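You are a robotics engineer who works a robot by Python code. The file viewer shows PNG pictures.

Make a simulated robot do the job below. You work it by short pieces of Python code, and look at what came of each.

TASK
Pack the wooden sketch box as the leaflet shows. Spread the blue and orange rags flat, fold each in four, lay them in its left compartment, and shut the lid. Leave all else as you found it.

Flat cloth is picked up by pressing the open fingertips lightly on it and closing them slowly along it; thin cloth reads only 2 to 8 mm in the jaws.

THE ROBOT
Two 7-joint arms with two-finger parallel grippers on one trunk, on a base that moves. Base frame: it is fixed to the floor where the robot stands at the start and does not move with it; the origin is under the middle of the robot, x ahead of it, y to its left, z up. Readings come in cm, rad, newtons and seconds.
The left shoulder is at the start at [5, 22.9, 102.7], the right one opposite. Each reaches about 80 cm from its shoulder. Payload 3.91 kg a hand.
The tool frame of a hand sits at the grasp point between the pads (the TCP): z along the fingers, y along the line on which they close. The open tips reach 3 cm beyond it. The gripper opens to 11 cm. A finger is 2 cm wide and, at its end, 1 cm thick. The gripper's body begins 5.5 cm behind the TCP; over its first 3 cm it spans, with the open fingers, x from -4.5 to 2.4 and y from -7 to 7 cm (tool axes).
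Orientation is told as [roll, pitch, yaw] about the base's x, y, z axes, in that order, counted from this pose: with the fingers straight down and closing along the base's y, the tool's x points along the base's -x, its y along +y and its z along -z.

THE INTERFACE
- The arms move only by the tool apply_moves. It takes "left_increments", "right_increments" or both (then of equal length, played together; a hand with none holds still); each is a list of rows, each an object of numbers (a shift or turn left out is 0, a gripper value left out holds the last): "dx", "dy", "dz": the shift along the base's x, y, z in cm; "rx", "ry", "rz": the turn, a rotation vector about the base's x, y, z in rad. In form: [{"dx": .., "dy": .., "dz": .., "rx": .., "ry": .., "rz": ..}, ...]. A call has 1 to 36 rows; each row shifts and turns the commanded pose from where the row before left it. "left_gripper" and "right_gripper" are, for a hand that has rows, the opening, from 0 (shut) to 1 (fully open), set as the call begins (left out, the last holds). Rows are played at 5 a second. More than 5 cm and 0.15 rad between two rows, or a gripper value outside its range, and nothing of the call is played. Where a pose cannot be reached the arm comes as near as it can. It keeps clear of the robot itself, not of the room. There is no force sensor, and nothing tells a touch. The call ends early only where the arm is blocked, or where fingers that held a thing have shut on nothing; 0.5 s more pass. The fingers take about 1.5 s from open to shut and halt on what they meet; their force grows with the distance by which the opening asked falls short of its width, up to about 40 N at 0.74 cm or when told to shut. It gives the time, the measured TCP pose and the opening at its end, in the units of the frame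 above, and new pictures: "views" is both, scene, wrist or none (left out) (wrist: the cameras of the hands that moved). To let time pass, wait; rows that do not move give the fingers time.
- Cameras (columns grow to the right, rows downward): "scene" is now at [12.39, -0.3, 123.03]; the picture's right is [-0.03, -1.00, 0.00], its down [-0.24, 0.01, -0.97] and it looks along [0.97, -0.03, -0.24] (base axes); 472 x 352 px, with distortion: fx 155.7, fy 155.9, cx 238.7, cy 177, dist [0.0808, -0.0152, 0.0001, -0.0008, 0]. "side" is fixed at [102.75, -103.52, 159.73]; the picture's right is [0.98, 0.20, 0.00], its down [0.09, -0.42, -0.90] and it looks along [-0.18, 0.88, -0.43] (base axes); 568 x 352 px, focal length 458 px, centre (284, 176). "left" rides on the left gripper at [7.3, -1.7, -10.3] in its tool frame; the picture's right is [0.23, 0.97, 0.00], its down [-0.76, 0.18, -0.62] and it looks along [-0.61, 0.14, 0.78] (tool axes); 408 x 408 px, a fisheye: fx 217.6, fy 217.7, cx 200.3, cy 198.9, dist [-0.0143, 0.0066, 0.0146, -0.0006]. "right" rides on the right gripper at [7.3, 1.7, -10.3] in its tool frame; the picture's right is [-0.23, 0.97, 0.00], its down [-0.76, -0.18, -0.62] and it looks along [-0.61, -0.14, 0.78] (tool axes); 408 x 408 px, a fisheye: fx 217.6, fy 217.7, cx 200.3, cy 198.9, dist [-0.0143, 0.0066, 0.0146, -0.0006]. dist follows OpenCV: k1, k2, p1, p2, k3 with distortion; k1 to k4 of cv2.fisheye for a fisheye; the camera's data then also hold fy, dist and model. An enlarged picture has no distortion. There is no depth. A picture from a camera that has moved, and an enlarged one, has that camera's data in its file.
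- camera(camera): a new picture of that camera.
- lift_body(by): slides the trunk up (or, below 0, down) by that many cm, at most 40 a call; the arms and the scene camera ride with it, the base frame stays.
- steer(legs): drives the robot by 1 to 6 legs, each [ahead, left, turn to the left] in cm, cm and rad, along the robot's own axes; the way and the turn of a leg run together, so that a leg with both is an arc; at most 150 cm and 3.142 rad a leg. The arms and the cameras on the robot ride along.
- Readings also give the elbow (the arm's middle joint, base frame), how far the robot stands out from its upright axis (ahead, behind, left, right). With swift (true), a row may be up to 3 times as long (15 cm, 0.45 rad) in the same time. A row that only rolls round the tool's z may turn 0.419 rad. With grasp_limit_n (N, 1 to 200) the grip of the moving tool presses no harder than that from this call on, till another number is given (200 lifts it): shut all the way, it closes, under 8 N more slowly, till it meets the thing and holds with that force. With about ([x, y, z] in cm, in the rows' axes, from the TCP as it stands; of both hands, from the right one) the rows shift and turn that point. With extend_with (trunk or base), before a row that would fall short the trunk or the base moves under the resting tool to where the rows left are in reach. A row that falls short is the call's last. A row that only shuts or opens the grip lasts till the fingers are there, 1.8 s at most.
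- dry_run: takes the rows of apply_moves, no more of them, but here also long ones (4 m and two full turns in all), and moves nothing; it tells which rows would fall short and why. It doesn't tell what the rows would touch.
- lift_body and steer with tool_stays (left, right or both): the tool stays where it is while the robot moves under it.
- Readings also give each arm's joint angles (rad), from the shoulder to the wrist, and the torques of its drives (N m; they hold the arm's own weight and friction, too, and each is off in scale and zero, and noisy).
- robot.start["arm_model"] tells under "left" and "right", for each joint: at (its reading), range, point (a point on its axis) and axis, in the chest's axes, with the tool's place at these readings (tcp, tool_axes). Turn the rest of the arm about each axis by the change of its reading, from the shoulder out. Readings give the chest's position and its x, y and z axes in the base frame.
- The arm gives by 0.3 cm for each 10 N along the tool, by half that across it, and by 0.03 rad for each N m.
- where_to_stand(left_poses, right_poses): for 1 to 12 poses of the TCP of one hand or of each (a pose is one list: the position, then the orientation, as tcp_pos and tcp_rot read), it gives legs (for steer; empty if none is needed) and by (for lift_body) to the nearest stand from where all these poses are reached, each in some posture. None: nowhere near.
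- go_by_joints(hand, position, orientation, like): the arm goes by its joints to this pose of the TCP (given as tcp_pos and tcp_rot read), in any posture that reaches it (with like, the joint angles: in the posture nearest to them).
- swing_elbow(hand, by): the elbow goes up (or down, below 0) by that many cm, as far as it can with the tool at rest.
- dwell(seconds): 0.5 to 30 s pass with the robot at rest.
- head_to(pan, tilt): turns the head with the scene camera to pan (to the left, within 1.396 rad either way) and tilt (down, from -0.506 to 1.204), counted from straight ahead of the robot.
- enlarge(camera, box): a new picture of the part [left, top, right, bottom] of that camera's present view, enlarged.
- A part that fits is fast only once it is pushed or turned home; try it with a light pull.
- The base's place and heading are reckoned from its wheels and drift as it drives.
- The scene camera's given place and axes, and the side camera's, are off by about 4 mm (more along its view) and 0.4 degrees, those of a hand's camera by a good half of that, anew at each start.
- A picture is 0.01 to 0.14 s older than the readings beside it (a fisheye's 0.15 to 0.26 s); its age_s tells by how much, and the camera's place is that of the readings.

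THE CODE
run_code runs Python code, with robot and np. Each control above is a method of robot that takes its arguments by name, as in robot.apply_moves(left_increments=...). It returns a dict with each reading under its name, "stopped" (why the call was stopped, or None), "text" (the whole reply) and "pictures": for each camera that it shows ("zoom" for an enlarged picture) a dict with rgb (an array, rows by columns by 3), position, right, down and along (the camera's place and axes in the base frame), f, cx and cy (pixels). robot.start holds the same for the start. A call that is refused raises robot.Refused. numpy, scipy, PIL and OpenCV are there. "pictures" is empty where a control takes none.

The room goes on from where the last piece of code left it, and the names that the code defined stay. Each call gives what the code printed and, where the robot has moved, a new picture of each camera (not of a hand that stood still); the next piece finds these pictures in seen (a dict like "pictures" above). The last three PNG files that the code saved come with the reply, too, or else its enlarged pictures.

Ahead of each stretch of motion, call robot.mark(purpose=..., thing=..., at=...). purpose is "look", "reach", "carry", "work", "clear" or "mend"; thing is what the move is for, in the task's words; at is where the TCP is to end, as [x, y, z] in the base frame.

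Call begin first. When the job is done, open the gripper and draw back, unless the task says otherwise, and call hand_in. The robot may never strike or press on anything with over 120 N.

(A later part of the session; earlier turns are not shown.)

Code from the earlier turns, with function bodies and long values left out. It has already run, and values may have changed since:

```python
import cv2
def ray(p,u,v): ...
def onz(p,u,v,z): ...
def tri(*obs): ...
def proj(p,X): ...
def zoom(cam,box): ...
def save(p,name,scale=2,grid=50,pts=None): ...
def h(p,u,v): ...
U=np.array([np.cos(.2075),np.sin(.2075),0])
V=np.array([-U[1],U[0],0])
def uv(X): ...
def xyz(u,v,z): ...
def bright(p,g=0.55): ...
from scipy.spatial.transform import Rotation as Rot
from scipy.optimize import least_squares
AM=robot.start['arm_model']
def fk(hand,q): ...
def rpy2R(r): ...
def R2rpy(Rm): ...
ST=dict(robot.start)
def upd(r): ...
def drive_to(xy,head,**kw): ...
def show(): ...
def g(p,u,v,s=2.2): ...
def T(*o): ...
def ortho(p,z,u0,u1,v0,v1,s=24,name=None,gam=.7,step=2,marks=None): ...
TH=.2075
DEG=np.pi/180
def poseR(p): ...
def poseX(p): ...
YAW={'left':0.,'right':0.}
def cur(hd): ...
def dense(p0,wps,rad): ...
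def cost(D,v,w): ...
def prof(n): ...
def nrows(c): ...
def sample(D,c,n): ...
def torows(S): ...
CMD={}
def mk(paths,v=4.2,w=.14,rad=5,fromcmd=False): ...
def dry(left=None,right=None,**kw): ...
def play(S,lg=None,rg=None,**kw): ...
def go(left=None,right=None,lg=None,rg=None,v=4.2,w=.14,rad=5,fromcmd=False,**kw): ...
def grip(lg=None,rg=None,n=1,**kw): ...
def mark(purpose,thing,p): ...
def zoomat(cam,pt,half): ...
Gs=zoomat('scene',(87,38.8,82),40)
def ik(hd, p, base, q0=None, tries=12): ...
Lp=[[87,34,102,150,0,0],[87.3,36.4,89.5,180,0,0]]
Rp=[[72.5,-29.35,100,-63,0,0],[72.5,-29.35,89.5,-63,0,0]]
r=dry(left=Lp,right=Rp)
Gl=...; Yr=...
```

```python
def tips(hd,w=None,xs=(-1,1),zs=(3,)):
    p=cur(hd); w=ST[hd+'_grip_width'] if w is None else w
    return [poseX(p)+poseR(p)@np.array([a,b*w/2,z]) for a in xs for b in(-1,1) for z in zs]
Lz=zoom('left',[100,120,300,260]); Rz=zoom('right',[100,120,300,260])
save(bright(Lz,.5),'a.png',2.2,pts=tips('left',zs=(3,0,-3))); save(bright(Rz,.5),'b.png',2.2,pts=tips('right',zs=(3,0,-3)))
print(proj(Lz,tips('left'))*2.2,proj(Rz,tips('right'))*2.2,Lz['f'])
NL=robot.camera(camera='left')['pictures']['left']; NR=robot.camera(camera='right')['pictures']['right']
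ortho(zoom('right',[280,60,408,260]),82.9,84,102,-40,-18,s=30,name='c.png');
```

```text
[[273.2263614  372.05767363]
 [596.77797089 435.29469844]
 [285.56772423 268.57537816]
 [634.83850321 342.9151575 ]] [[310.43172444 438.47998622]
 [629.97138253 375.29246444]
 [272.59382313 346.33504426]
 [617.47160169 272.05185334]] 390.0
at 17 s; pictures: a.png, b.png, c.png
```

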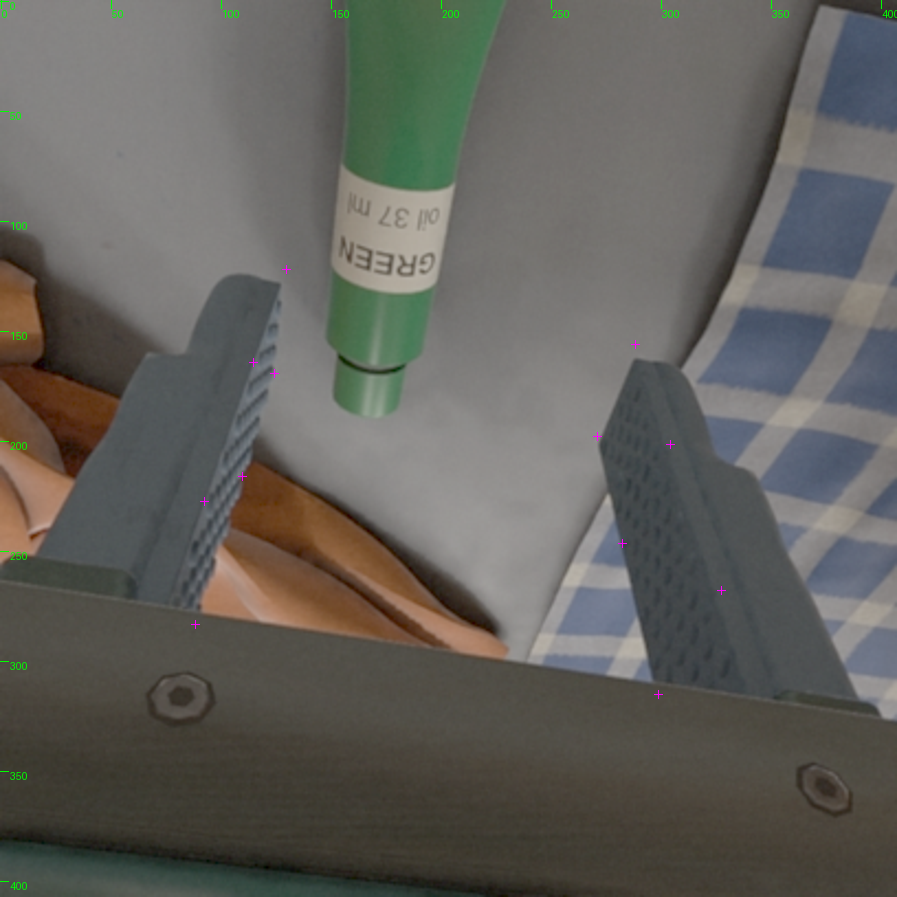

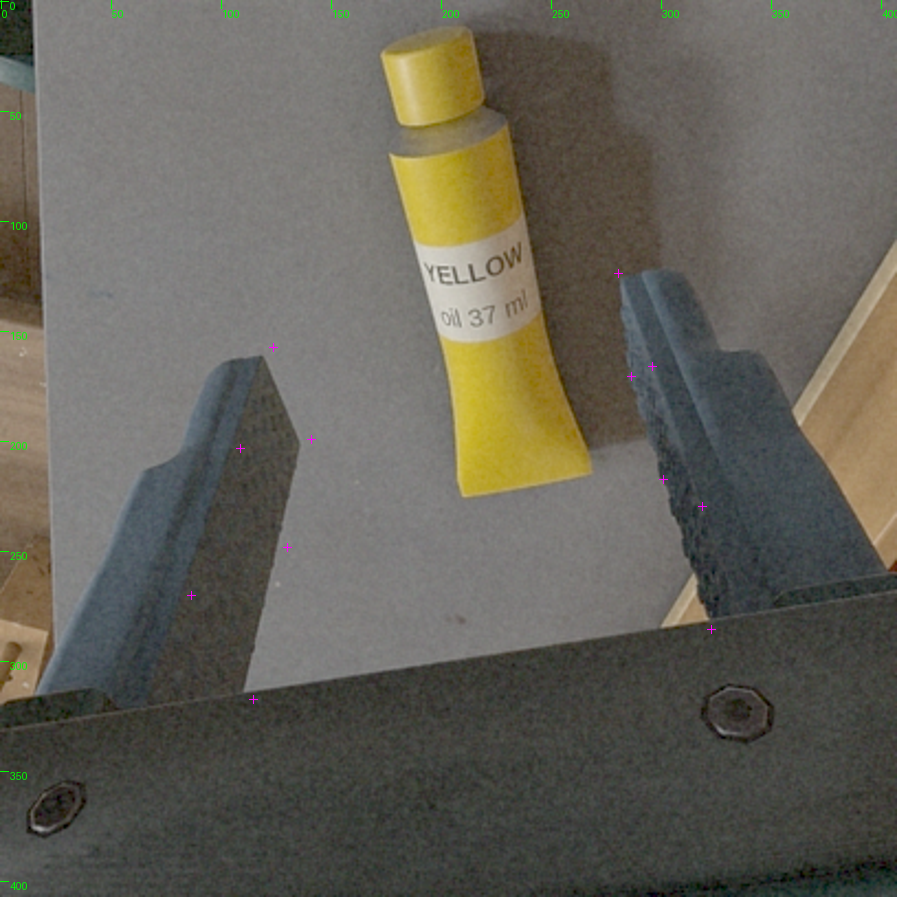

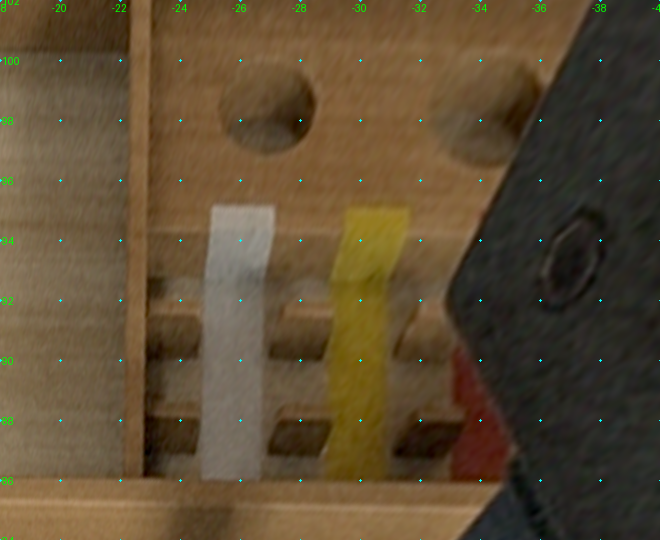

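```python
Lp=[[87.1,37.7,87.5,182.3,0,0],[87.1,37.7,84.3,182.3,0,0]]; Rp=[[72.85,-29.3,87.5,-63.3,0,0],[72.85,-29.3,84.3,-63.3,0,0]]
mark('reach','yellow and green paint tubes',Rp[-1])
go(left=Lp,right=Rp,lg=4.6,rg=4.6,v=2.5); show()
grip(lg=0,rg=0,grasp_limit_n=8); show()
Lz=zoom('left',[100,40,320,260]); Rz=zoom('right',[90,40,310,260])
save(bright(Lz,.6),'a.png',1.8,pts=tips('left',zs=(3,0))); save(bright(Rz,.6),'b.png',1.8,pts=tips('right',zs=(3,0)))
SD=zoom('side',[215,255,320,325]); save(bright(SD,.7),'c.png',1.6,pts=tips('right'))
```

```text
left uv [87.14 37.66 84.31] rot [-0.002, 0.003, -2.897] w 4.65 q [1.475, 1.068, -2.121, 0.873, -1.166, 1.063, -0.223] el [ 61.78  29.   117.1 ]
right uv [ 72.8  -29.3   84.29] rot [0.003, -0.003, -0.901] w 4.58 q [1.655, 0.382, -2.248, 2.012, -1.808, 0.96, -0.38] el [ 72.61 -53.61 120.89]
base [ 39.25 -20.04 119.7 ] -0.029 t 17.8
widths 2.38 2.35
left uv [87.13 37.67 84.3 ] rot [-0.002, 0.003, -2.897] w 2.38 q [1.475, 1.068, -2.119, 0.873, -1.166, 1.063, -0.225] el [ 61.78  29.   117.1 ]
right uv [ 72.8  -29.32  84.26] rot [0.005, -0.003, -0.901] w 2.35 q [1.653, 0.382, -2.248, 2.012, -1.81, 0.96, -0.38] el [ 72.61 -53.61 120.89]
base [ 39.26 -20.03 119.7 ] -0.029 t 19.7
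at 20 s; pictures: scene, right, left, side, a.png, b.png, c.png
```

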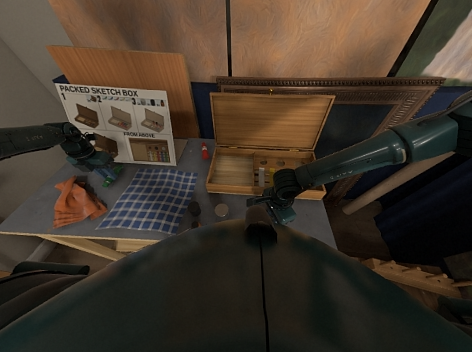

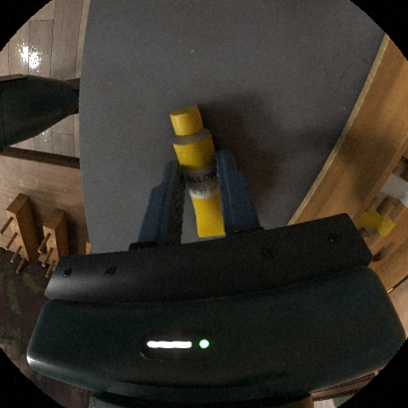

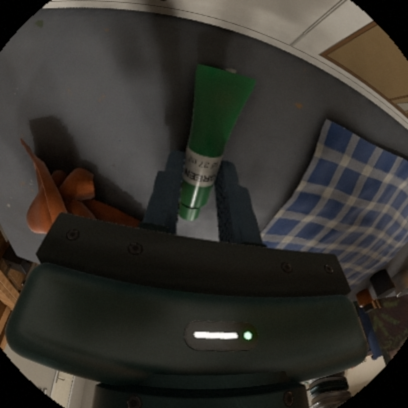

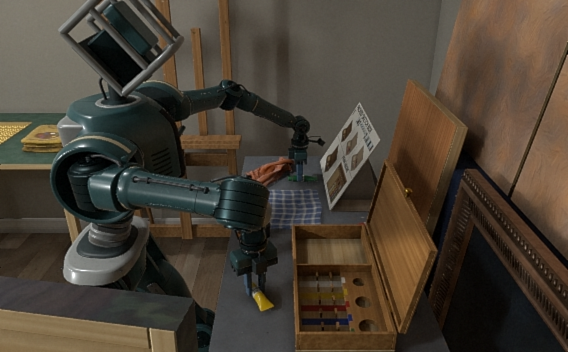

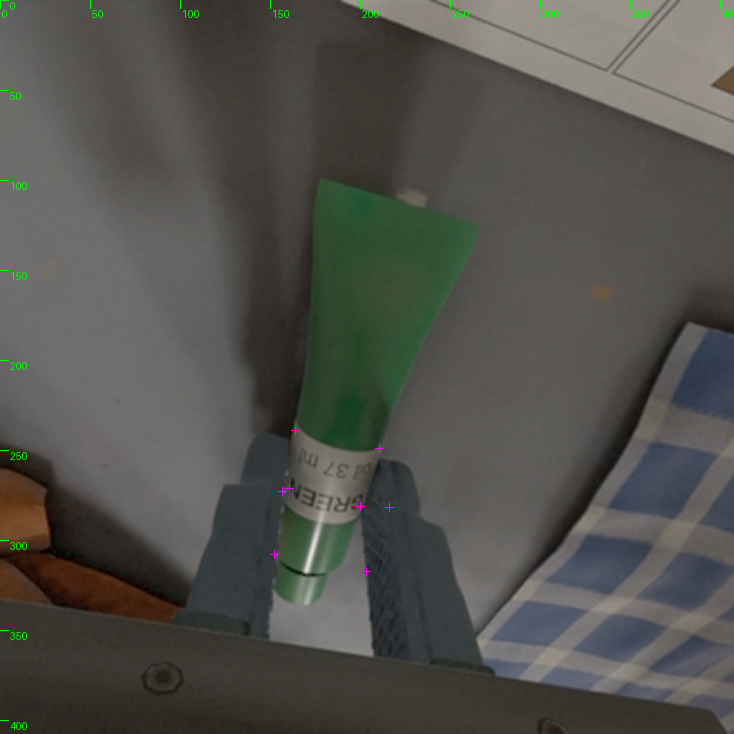

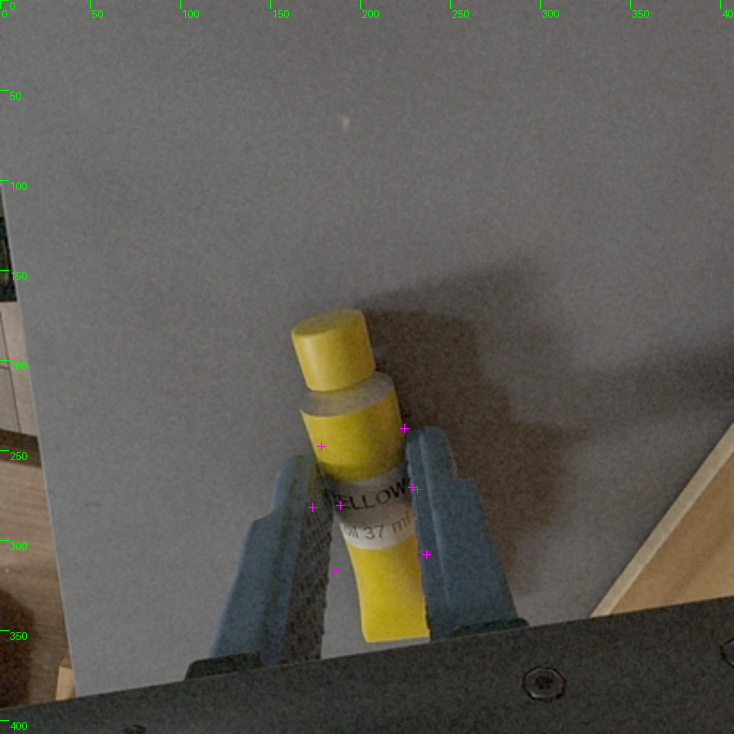

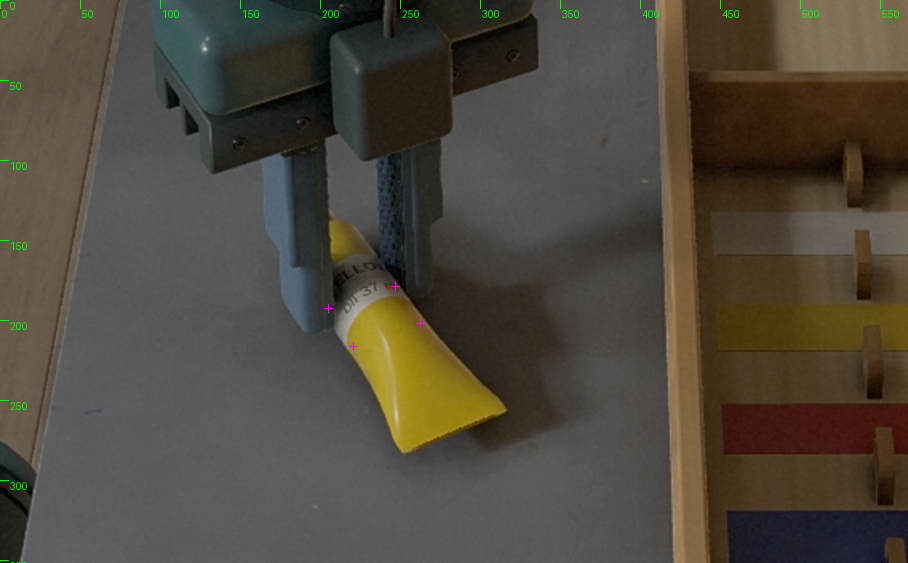

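```python
def samp(p,z,u0,u1,v0,v1,s=10):
    return ortho(p,z,u0,u1,v0,v1,s=s,gam=1).astype(np.float32).mean(2)
def ncc(a,b):
    a=cv2.GaussianBlur(a,(0,0),1)-cv2.GaussianBlur(a,(0,0),8); b=cv2.GaussianBlur(b,(0,0),1)-cv2.GaussianBlur(b,(0,0),8)
    return float((a*b).sum()/np.sqrt((a*a).sum()*(b*b).sum()))
def zscan(p,q,box,zs):
    sc=[ncc(samp(p,z,*box),samp(q,z,*box)) for z in zs]; i=int(np.argmax(sc)); return round(zs[i],2),round(sc[i],2)
zs=np.arange(78.5,84,.1)
print('left rag',zscan(NL,seen['left'],(88,95,24,32),zs),'leaflet edge',zscan(NL,seen['left'],(93,96.5,30,35),zs))
print('right edge',zscan(NR,seen['right'],(61,66,-30,-18),zs),'box foot',zscan(NR,seen['right'],(80,82.6,-27,-20),zs))
ortho(NR,80.5,58,88,-40,-12,s=24,name='a.png'); ortho(seen['right'],80.5,58,88,-40,-12,s=24,name='b.png');
```

```text
left rag (np.float64(81.9), 0.88) leaflet edge (np.float64(81.3), 0.98)
right edge (np.float64(79.2), 0.23) box foot (np.float64(81.6), 0.92)
at 20 s; pictures: a.png, b.png
```

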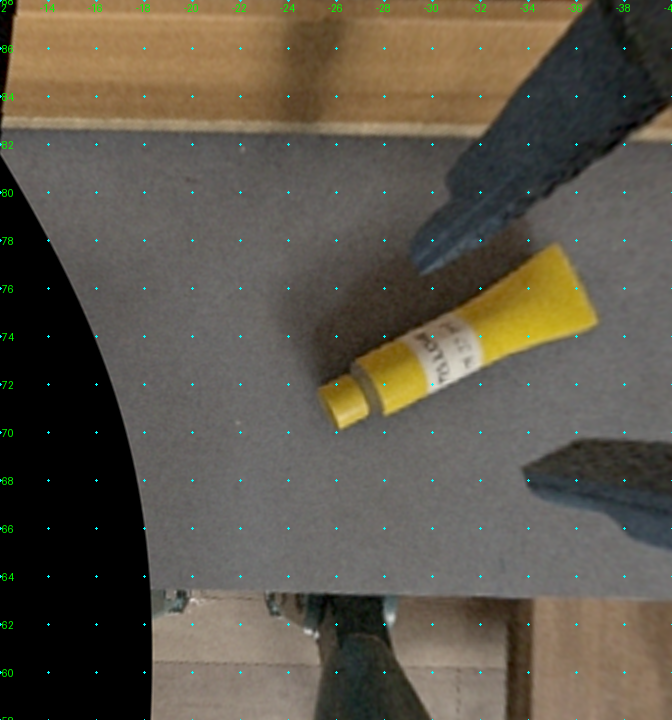

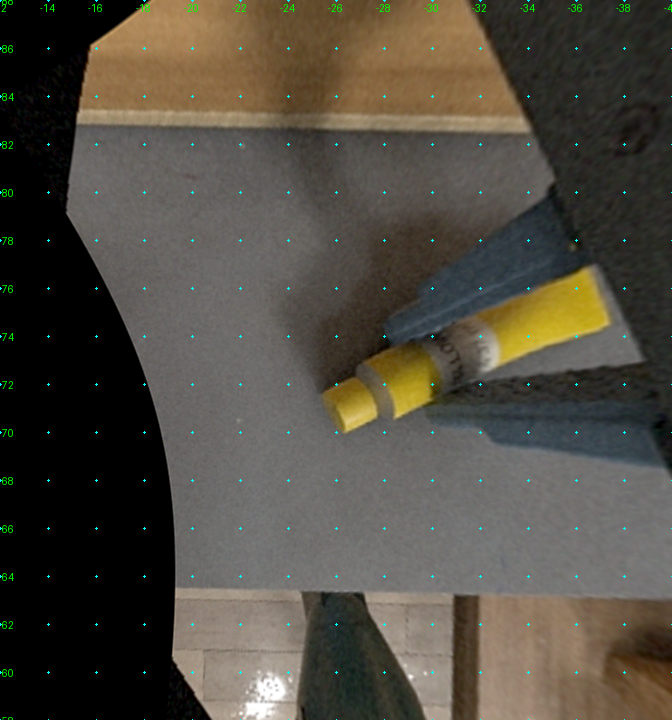

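```python
Rp=[[72.85,-29.3,94,-70,0,0],[90.8,-30.7,94,-178,0,0],[90.8,-30.7,87.4,-181,0,0]]
Lp=[[86.5,37,93,178,0,0],[74,-23,93,5,0,0],[74,-23,84.5,0,0,0]]
r=dry(left=Lp,right=Rp,rad=4)
if 'every row' in r['text']:
    mark('carry','yellow and green paint tubes',Rp[-1])
    go(left=Lp,right=Rp,rad=4); show()
    Rz=zoom('right',[70,20,330,280]); save(bright(Rz,.6),'a.png',2,pts=tips('right',zs=(3,0)))
    SD=zoom('side',[285,255,400,345]); save(bright(SD,.6),'b.png',1.6,pts=tips('right'))
    ortho(Rz,82.5,80,102,-42,-20,s=36,name='c.png',gam=.6)
```

```text
27 rows: every row is in reach
left uv [ 74.1  -22.97  84.51] rot [-0.002, -0.003, 0.214] w 2.38 q [1.515, 0.11, -2.042, 1.744, -1.724, 1.11, -1.422] el [ 75.72   3.88 117.11]
right uv [ 90.78 -30.69  87.38] rot [-0.004, 0.001, -2.944] w 2.35 q [1.655, 0.284, -2.162, 1.333, -1.333, 1.04, 0.944] el [ 73.53 -50.66 121.12]
base [ 39.26 -20.03 119.67] -0.029 t 25.6
at 26 s; pictures: scene, right, left, side, a.png, b.png, c.png
```

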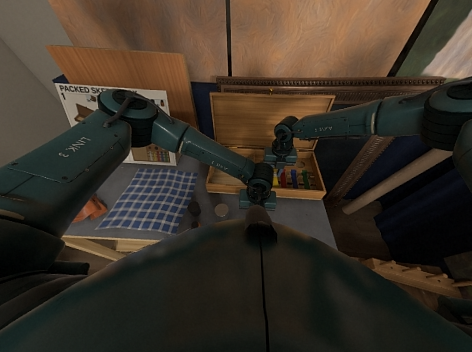

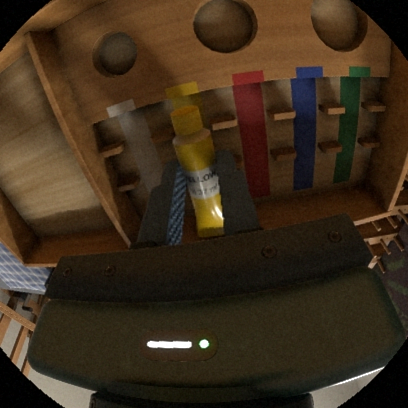

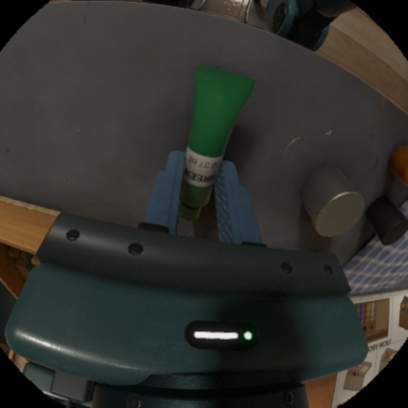

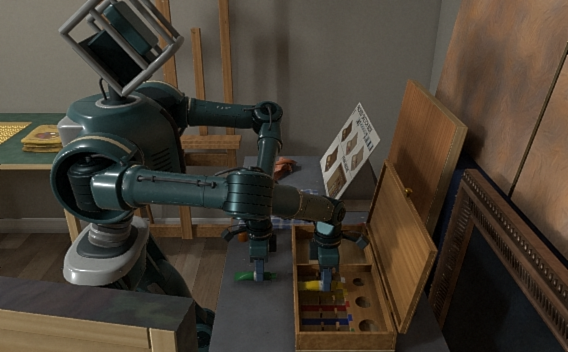

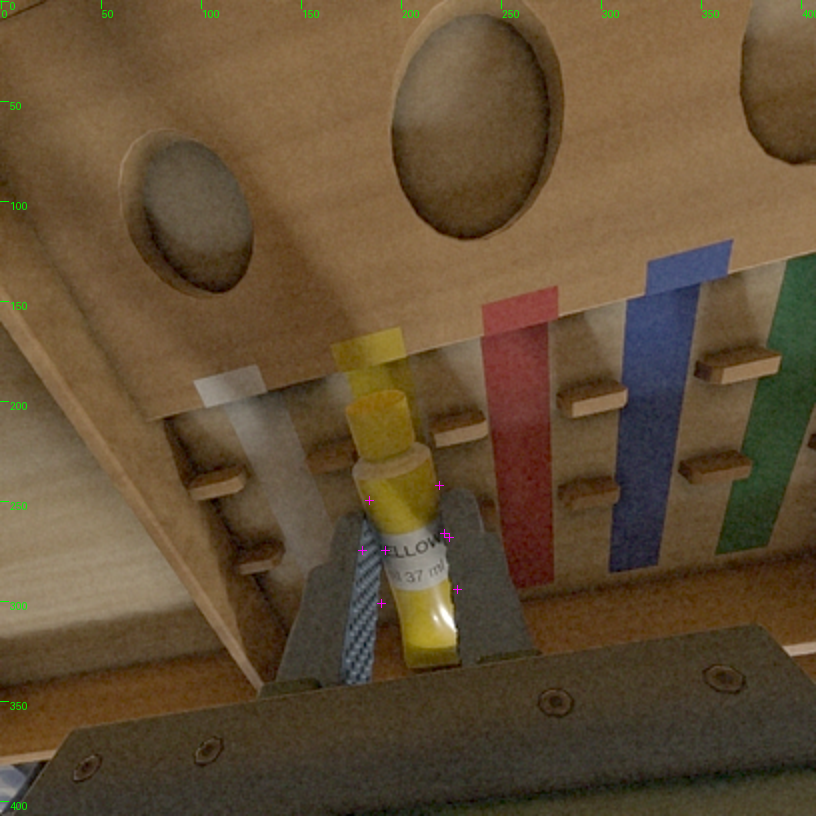

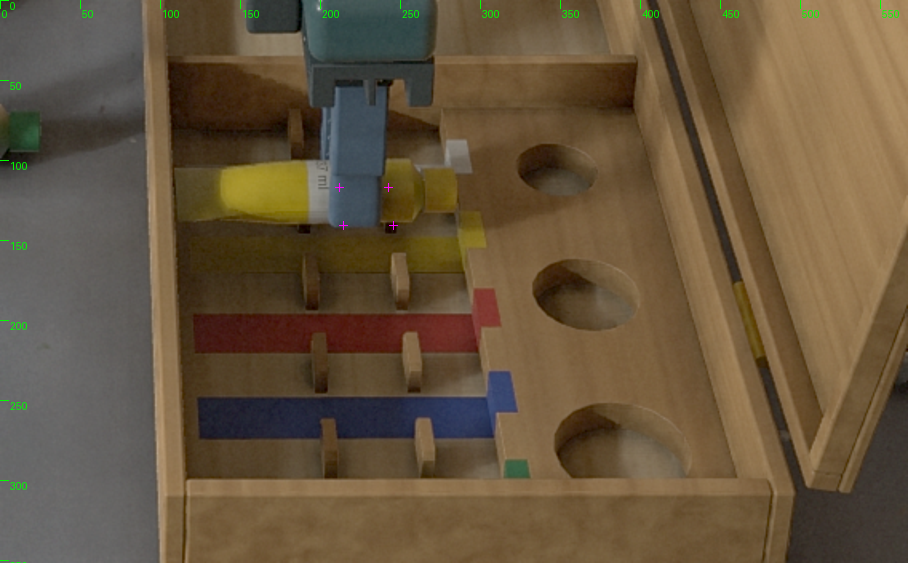

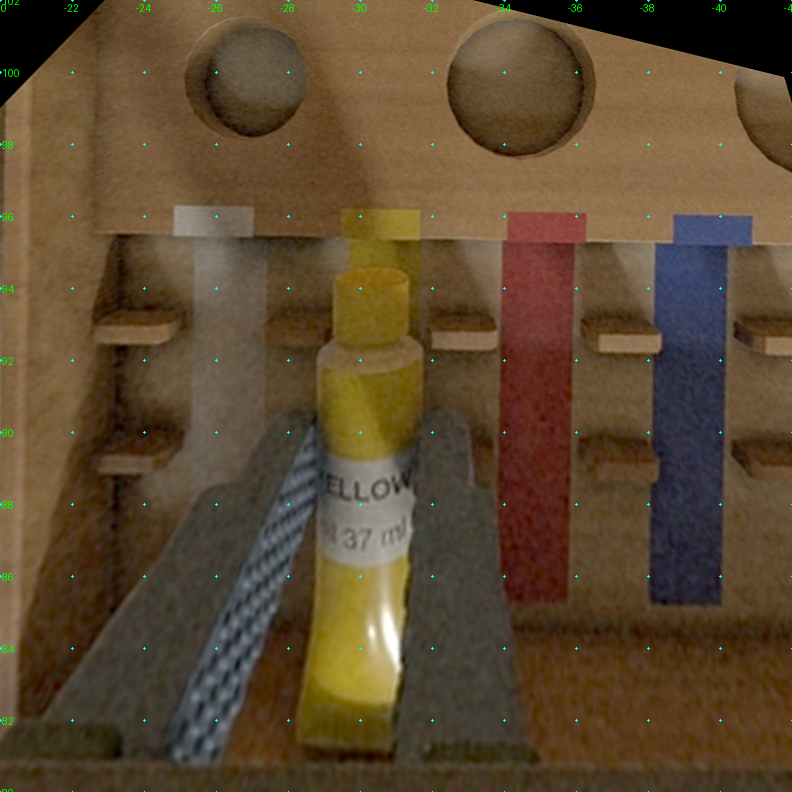

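```python
def onv(p,u,v,vv):
    o,r=ray(p,u,v); t=(vv-o@V)/(r@V); return uv(o+t*r)
def onu(p,u,v,uu):
    o,r=ray(p,u,v); t=(uu-o@U)/(r@U); return uv(o+t*r)
print('tail',onv(*g(SD,177,195,1.6),-30.35),'cap',onv(*g(SD,457,190,1.6),-30.35),'tip',onv(*g(SD,355,226,1.6),-31.9))
print('block',uv(onz(*g(SD,462,228,1.6),82.9)),'wall top in',uv(onz(*g(SD,170,200,1.6),86.4)),'strip end',uv(onz(*g(SD,191,255,1.6),81.4)))
ortho(Rz,85.0,80,102,-42,-20,s=36,name='c.png',gam=.6)
SD2=zoom('side',[295,268,355,305]); save(bright(SD2,.5),'b.png',1.6)
```

```text
tail [ 83.2  -30.35  84.67] cap [ 94.48 -30.35  84.88] tip [ 90.25 -31.9   84.36]
block [ 94.8  -30.29  82.9 ] wall top in [ 82.82 -32.77  86.4 ] strip end [ 83.82 -30.11  81.4 ]
at 26 s; pictures: c.png, b.png
```

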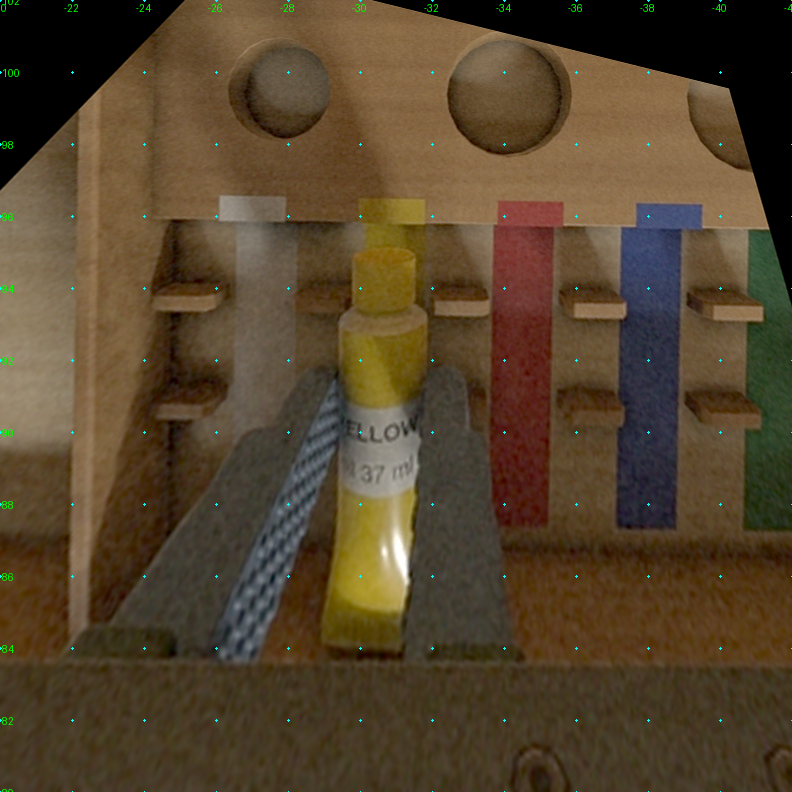

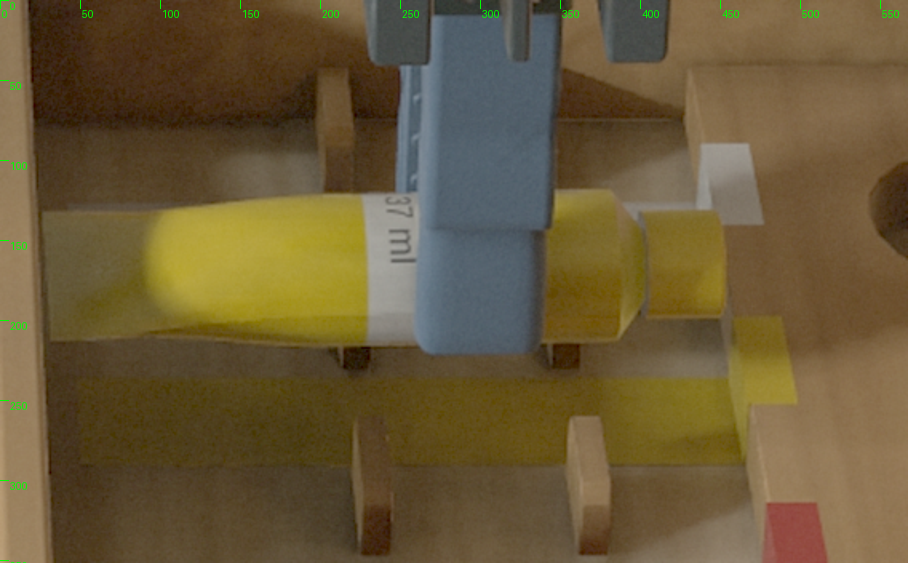

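```python
Rp=[[90.8,-30.52,86.6,-181.3,0,0],[90.8,-30.52,85.1,-181.3,0,0]]
mark('carry','yellow paint tube',Rp[-1])
go(right=Rp,v=1.2); print(cur('right').round(2))
SD2=zoom('side',[295,268,355,305]); save(bright(SD2,.5),'b.png',1.6)
print('cap',onv(*g(SD2,725,263,1.6),-30.35))
Rz=zoom('right',[110,60,290,240]); save(bright(Rz,.5),'a.png',2)
```

```text
[ 9.0830e+01 -3.0550e+01  8.5210e+01 -1.8137e+02  1.7000e-01  1.1000e-01]
cap [ 94.47 -30.35  84.9 ]
at 27 s; pictures: scene, right, side, b.png, a.png
```

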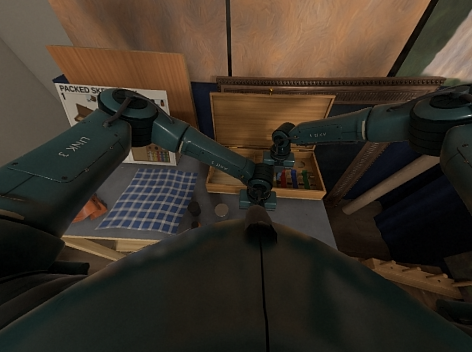

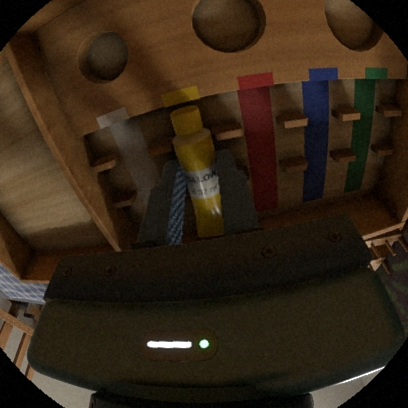

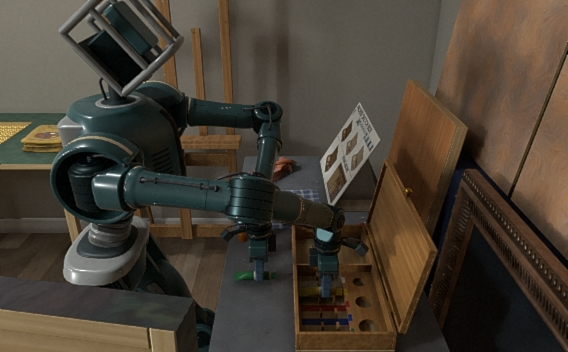

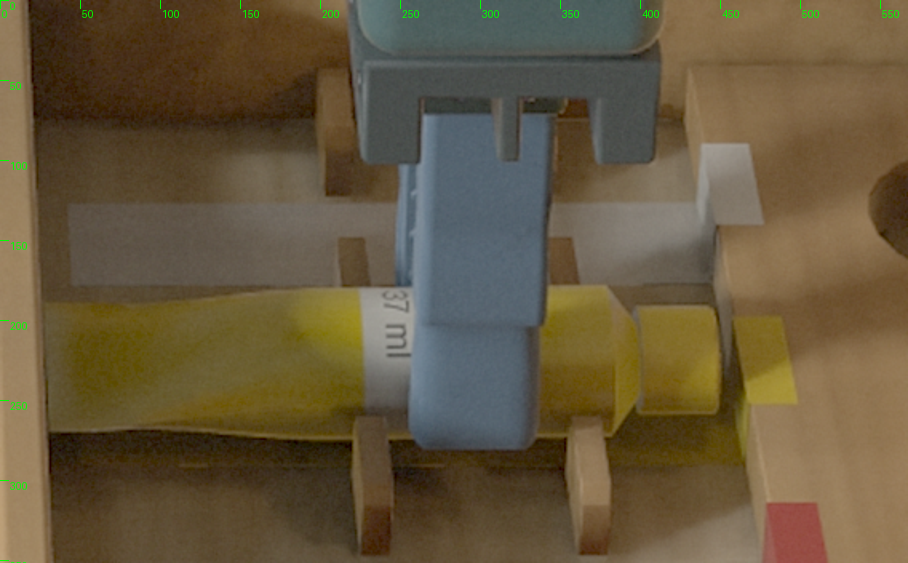

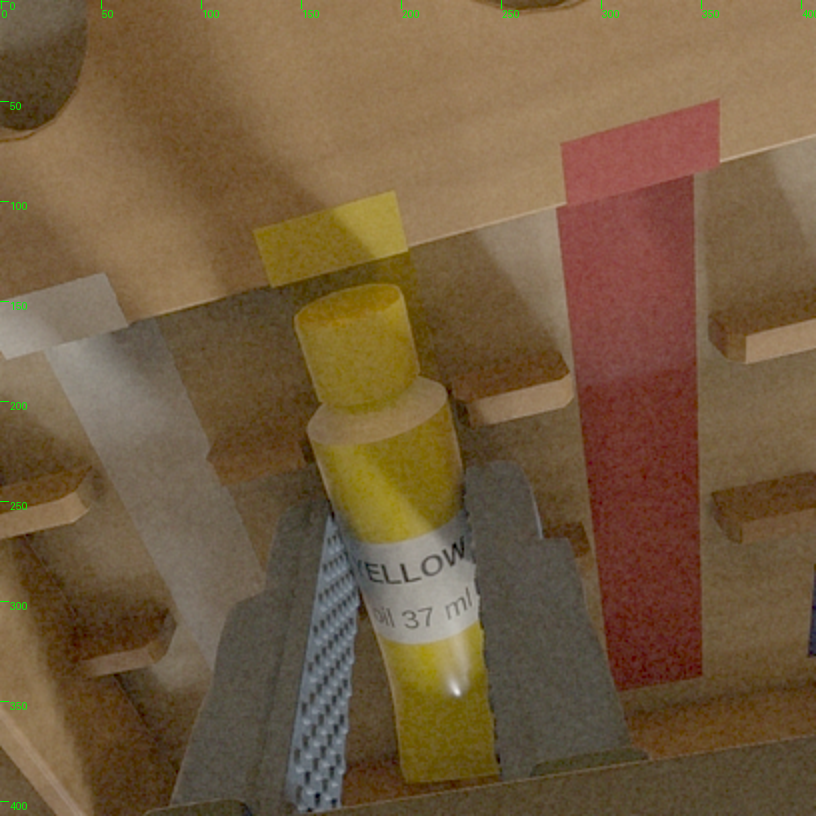

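```python
print('cap',onv(*g(SD2,720,360,1.6),-30.35))
mark('clear','yellow and green paint tubes',[90.8,-30.5,93,0,0,0])
grip(lg=3.6,rg=3.1)
Lp=[[74,-23,95,0,0,0],[74,12,102,10,0,0]]
Rp=[[90.8,-30.5,94,-181,0,0],[88,-30,94.5,-181,0,0],[74.2,-23.2,93,-181,0,0],[74.2,-23.2,88.5,-181,0,0]]
S=mk(dict(left=Lp,right=Rp),rad=4)
print(np.c_[S['left'][:,:3],S['right'][:,:3]].round(0))
# the left hand leads, the right follows four rows later
S['right']=np.vstack([mk(dict(right=Rp),v=3,rad=4)['right']]); nl=len(S['left']); nr=len(S['right'])
n=max(nl,nr)+2
S['right']=np.vstack([np.repeat(S['right'][:1],n-nr,0),S['right']]); S['left']=np.vstack([S['left'],np.repeat(S['left'][-1:],n-nl,0)])
print(np.c_[S['left'][:,:3],S['right'][:,:3]].round(0))
print(robot.dry_run(left_increments=torows(S['left']),right_increments=torows(S['right']))['text'])
```

```text
cap [ 94.5  -30.35  82.87]
widths 3.58 3.05
[[ 74. -23.  85.  91. -31.  85.]
 [ 74. -23.  86.  91. -31.  86.]
 [ 74. -23.  89.  91. -31.  88.]
 [ 74. -23.  93.  91. -31.  91.]
 [ 74. -20.  96.  90. -30.  93.]
 [ 74. -16.  96.  88. -30.  94.]
 [ 74. -12.  97.  86. -29.  94.]
 [ 74.  -8.  98.  83. -28.  94.]
 [ 74.  -4.  99.  81. -27.  94.]
 [ 74.  -0. 100.  79. -25.  93.]
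 [ 74.   3. 100.  76. -24.  93.]
 [ 74.   7. 101.  74. -23.  92.]
 [ 74.  11. 102.  74. -23.  89.]
 [ 74.  12. 102.  74. -23.  88.]]
[[ 74. -23.  85.  91. -31.  85.]
 [ 74. -23.  86.  91. -31.  85.]
 [ 74. -23.  89.  91. -31.  85.]
 [ 74. -23.  93.  91. -31.  85.]
 [ 74. -20.  96.  91. -31.  86.]
 [ 74. -16.  96.  91. -31.  89.]
 [ 74. -12.  97.  91. -30.  91.]
 [ 74.  -8.  98.  90. -30.  94.]
 [ 74.  -4.  99.  87. -29.  94.]
 [ 74.  -0. 100.  84. -28.  94.]
 [ 74.   3. 100.  82. -27.  94.]
 [ 74.   7. 101.  79. -26.  94.]
 [ 74.  11. 102.  77. -24.  93.]
 [ 74.  12. 102.  75. -23.  92.]
 [ 74.  12. 102.  74. -23.  90.]
 [ 74.  12. 102.  74. -23.  88.]]
every row is in reach
at 27 s; pictures: scene, right, left, side
```

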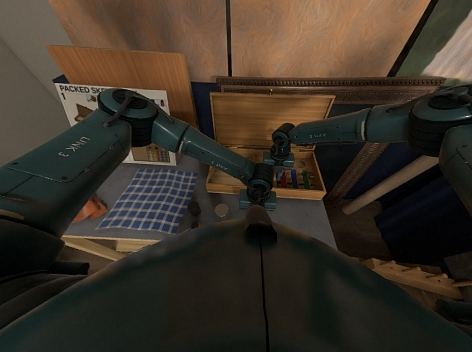

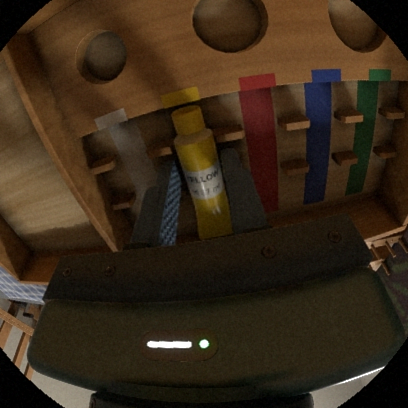

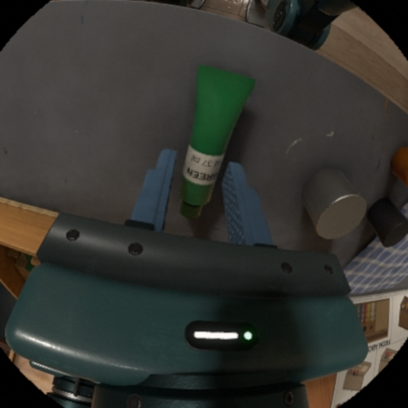

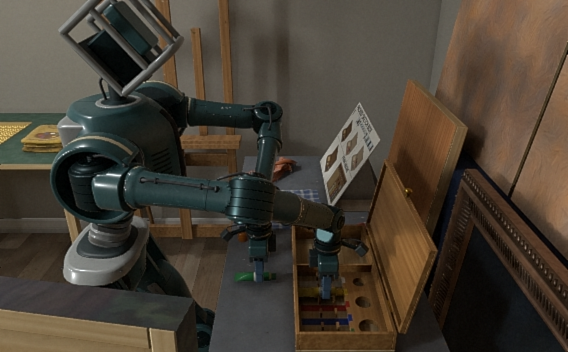

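```python
mark('reach','green paint tube',Rp[-1])
play(S); show()
Rz=zoom('right',[70,20,330,280])
ortho(Rz,81.7,64,86,-34,-12,s=36,name='a.png',gam=.6)
SD=zoom('side',[225,245,365,335]); save(bright(SD,.6),'b.png',1.6,pts=tips('right'))
```

```text
left uv [ 73.97  12.03 101.97] rot [0.002, 0.001, 0.383] w 3.58 q [1.995, 1.393, -1.983, 2.227, -1.508, 1.536, -2.122] el [ 52.61  33.07 122.02]
right uv [ 74.13 -23.26  88.5 ] rot [0.002, -0.002, -2.951] w 3.05 q [1.799, 0.173, -2.222, 1.92, -1.545, 0.927, 1.651] el [ 73.74 -47.31 125.5 ]
base [ 39.26 -20.03 119.75] -0.029 t 30.5
at 31 s; pictures: scene, right, left, side, a.png, b.png
```

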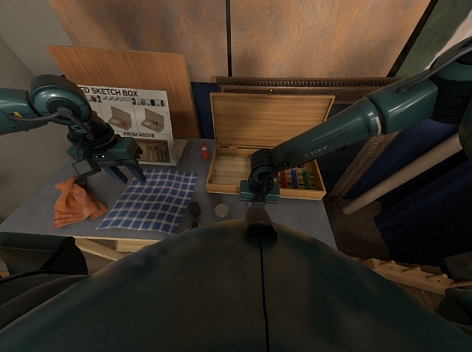

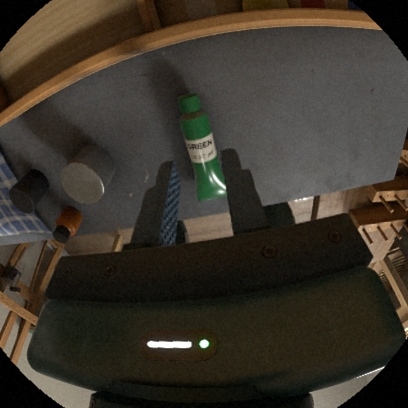

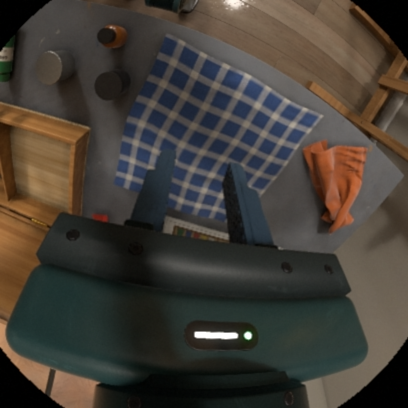

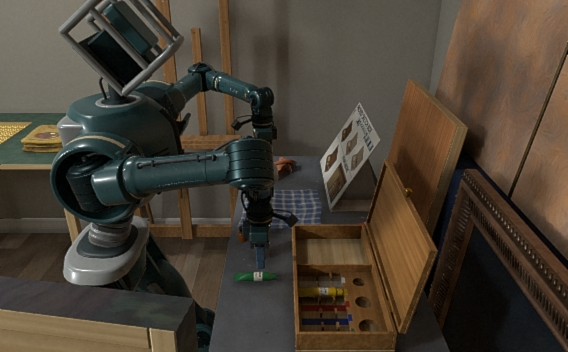

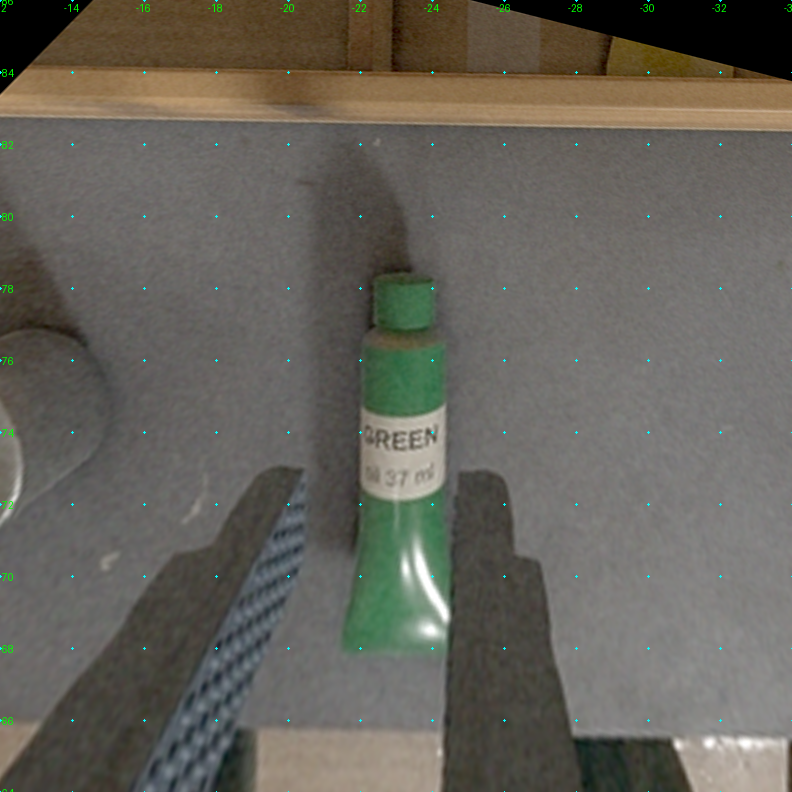

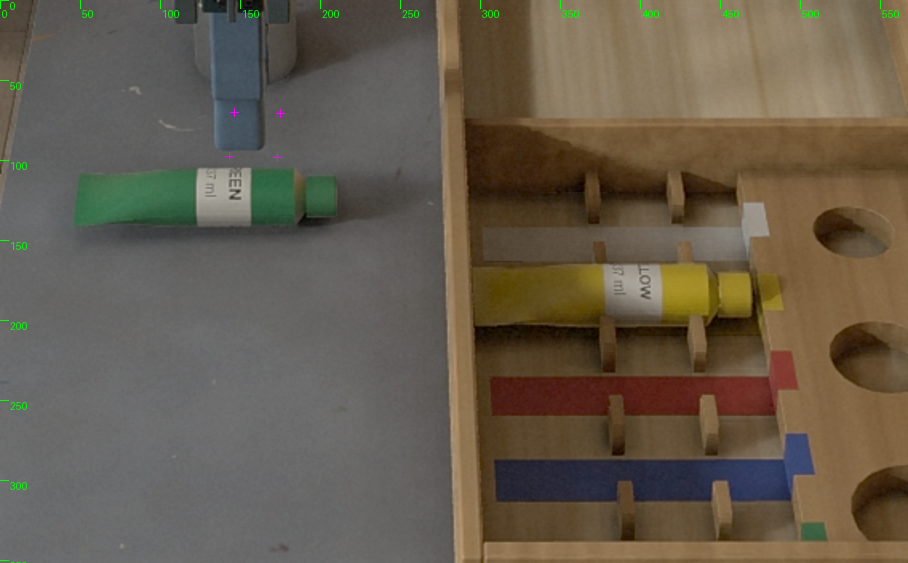

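```python
fu=onv(*g(SD,240,148,1.6),-25.0)[0]; cu=onv(*g(SD,337,197,1.6),-23.0)[0]; print(fu,cu,cu-fu)
u0=74.13+(cu-fu)-4.25
Rp=[[u0,-23.2,84.3,-181,0,0]]
mark('reach','green paint tube',Rp[-1]); go(right=Rp,rg=4.0,v=2.2)
grip(rg=0,grasp_limit_n=8)
Rp=[[u0,-23.2,93.5,-181,0,0],[91.0,-44.2,93.5,-181.2,0,0],[91.0,-44.2,87.6,-181.2,0,0]]
if 2.1<ST['right_grip_width']<2.6:
    mark('carry','green paint tube',Rp[-1]); go(right=Rp,rad=3.5); show()
    Rz=zoom('right',[70,20,330,280])
    ortho(Rz,82.5,80,102,-52,-30,s=36,name='a.png',gam=.6)
    ortho(Rz,85.2,80,102,-52,-30,s=36,name='c.png',gam=.6)
    SD=zoom('side',[290,290,370,340]); save(bright(SD,.5),'b.png',1.6)
```

```text
73.57 77.57 4.0
widths 3.58 2.38
left uv [ 73.97  12.02 101.94] rot [0.004, 0.003, 0.383] w 3.58 q [1.993, 1.393, -1.983, 2.227, -1.51, 1.534, -2.122] el [ 52.64  33.05 121.98]
right uv [ 91.03 -44.19  87.57] rot [-0.007, 0.0, -2.958] w 2.35 q [1.656, 0.606, -2.155, 1.398, -1.382, 1.054, 0.716] el [ 69.57 -59.72 120.9 ]
base [ 39.26 -20.03 119.77] -0.029 t 35.9
at 36 s; pictures: scene, right, side, a.png, c.png, b.png
```

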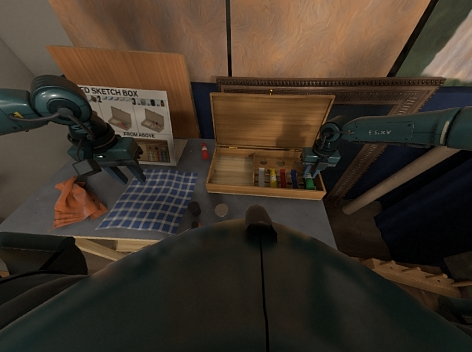

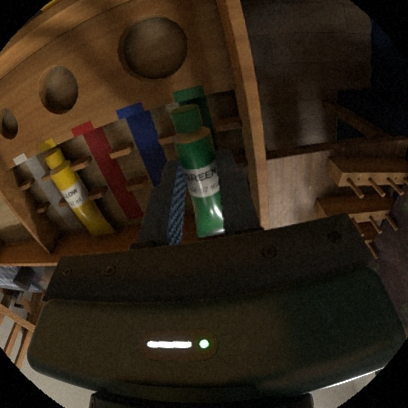

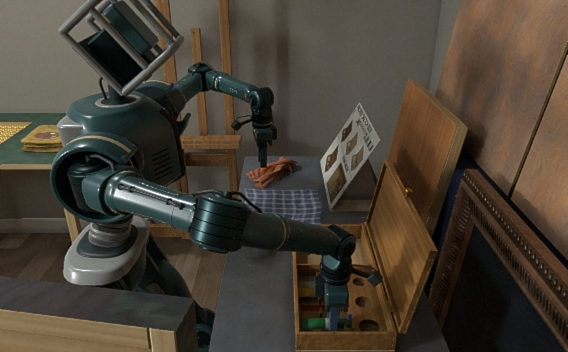

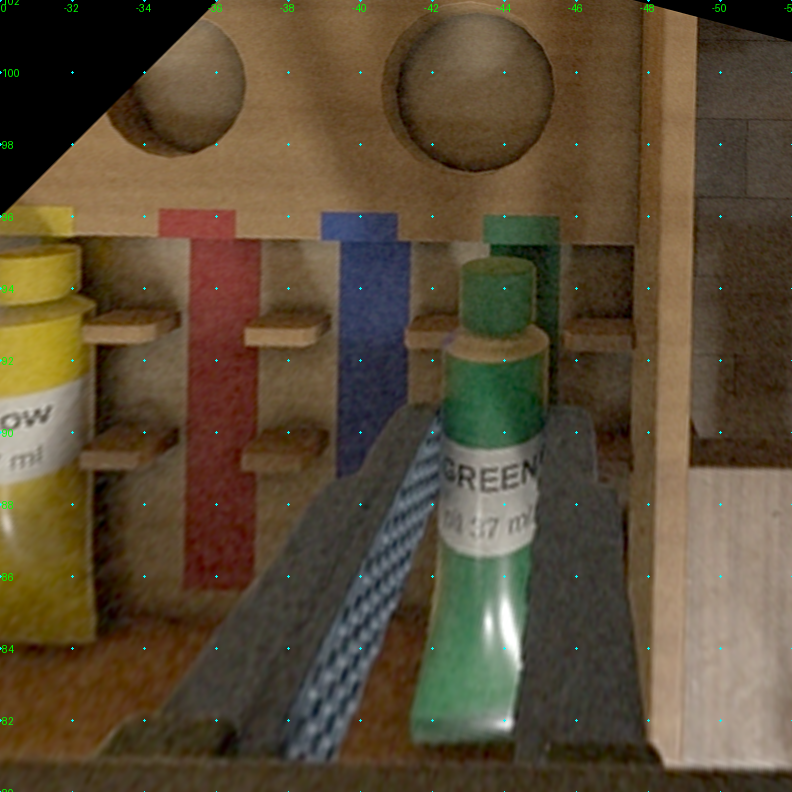

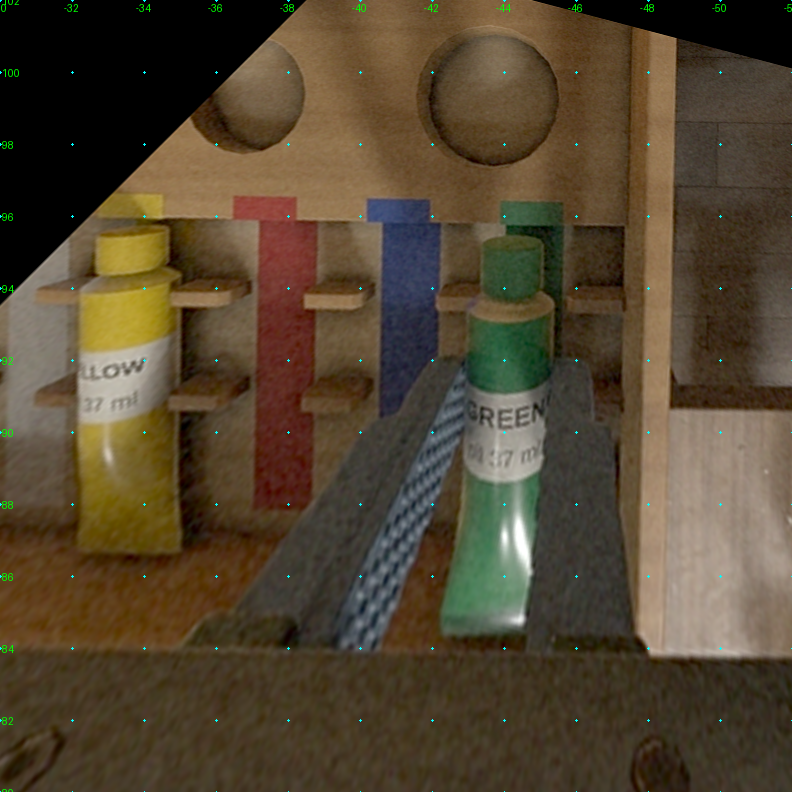

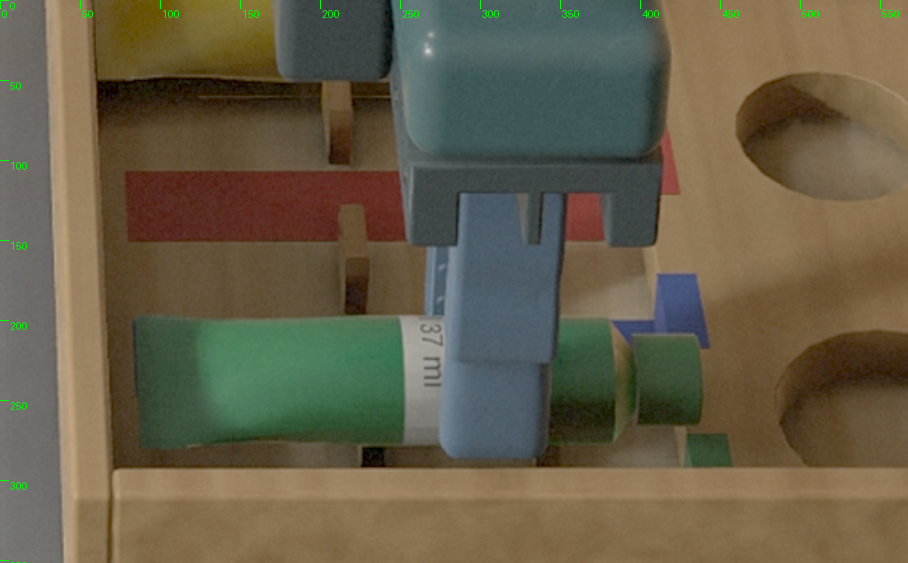

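```python
show()
print('tail',onv(*g(SD,136,380,1.6),-44.0),'cap',onv(*g(SD,701,380,1.6),-44.0),'tip',onv(*g(SD,495,458,1.6),-45.6))
print('block',uv(onz(*g(SD,686,450,1.6),82.9)),'wall top in',uv(onz(*g(SD,110,380,1.6),86.4)))
```

```text
left uv [ 73.97  12.02 101.94] rot [0.004, 0.003, 0.383] w 3.58 q [1.993, 1.393, -1.983, 2.227, -1.51, 1.534, -2.122] el [ 52.64  33.05 121.98]
right uv [ 91.03 -44.19  87.57] rot [-0.007, 0.0, -2.958] w 2.35 q [1.656, 0.606, -2.155, 1.398, -1.382, 1.054, 0.716] el [ 69.57 -59.72 120.9 ]
base [ 39.26 -20.03 119.77] -0.029 t 35.9
tail [ 83.55 -44.    85.19] cap [ 94.84 -44.    85.14] tip [ 90.59 -45.6   84.66]
block [ 94.74 -43.6   82.9 ] wall top in [ 82.97 -45.27  86.4 ]
at 36 s; pictures: none, as the robot has not moved
```

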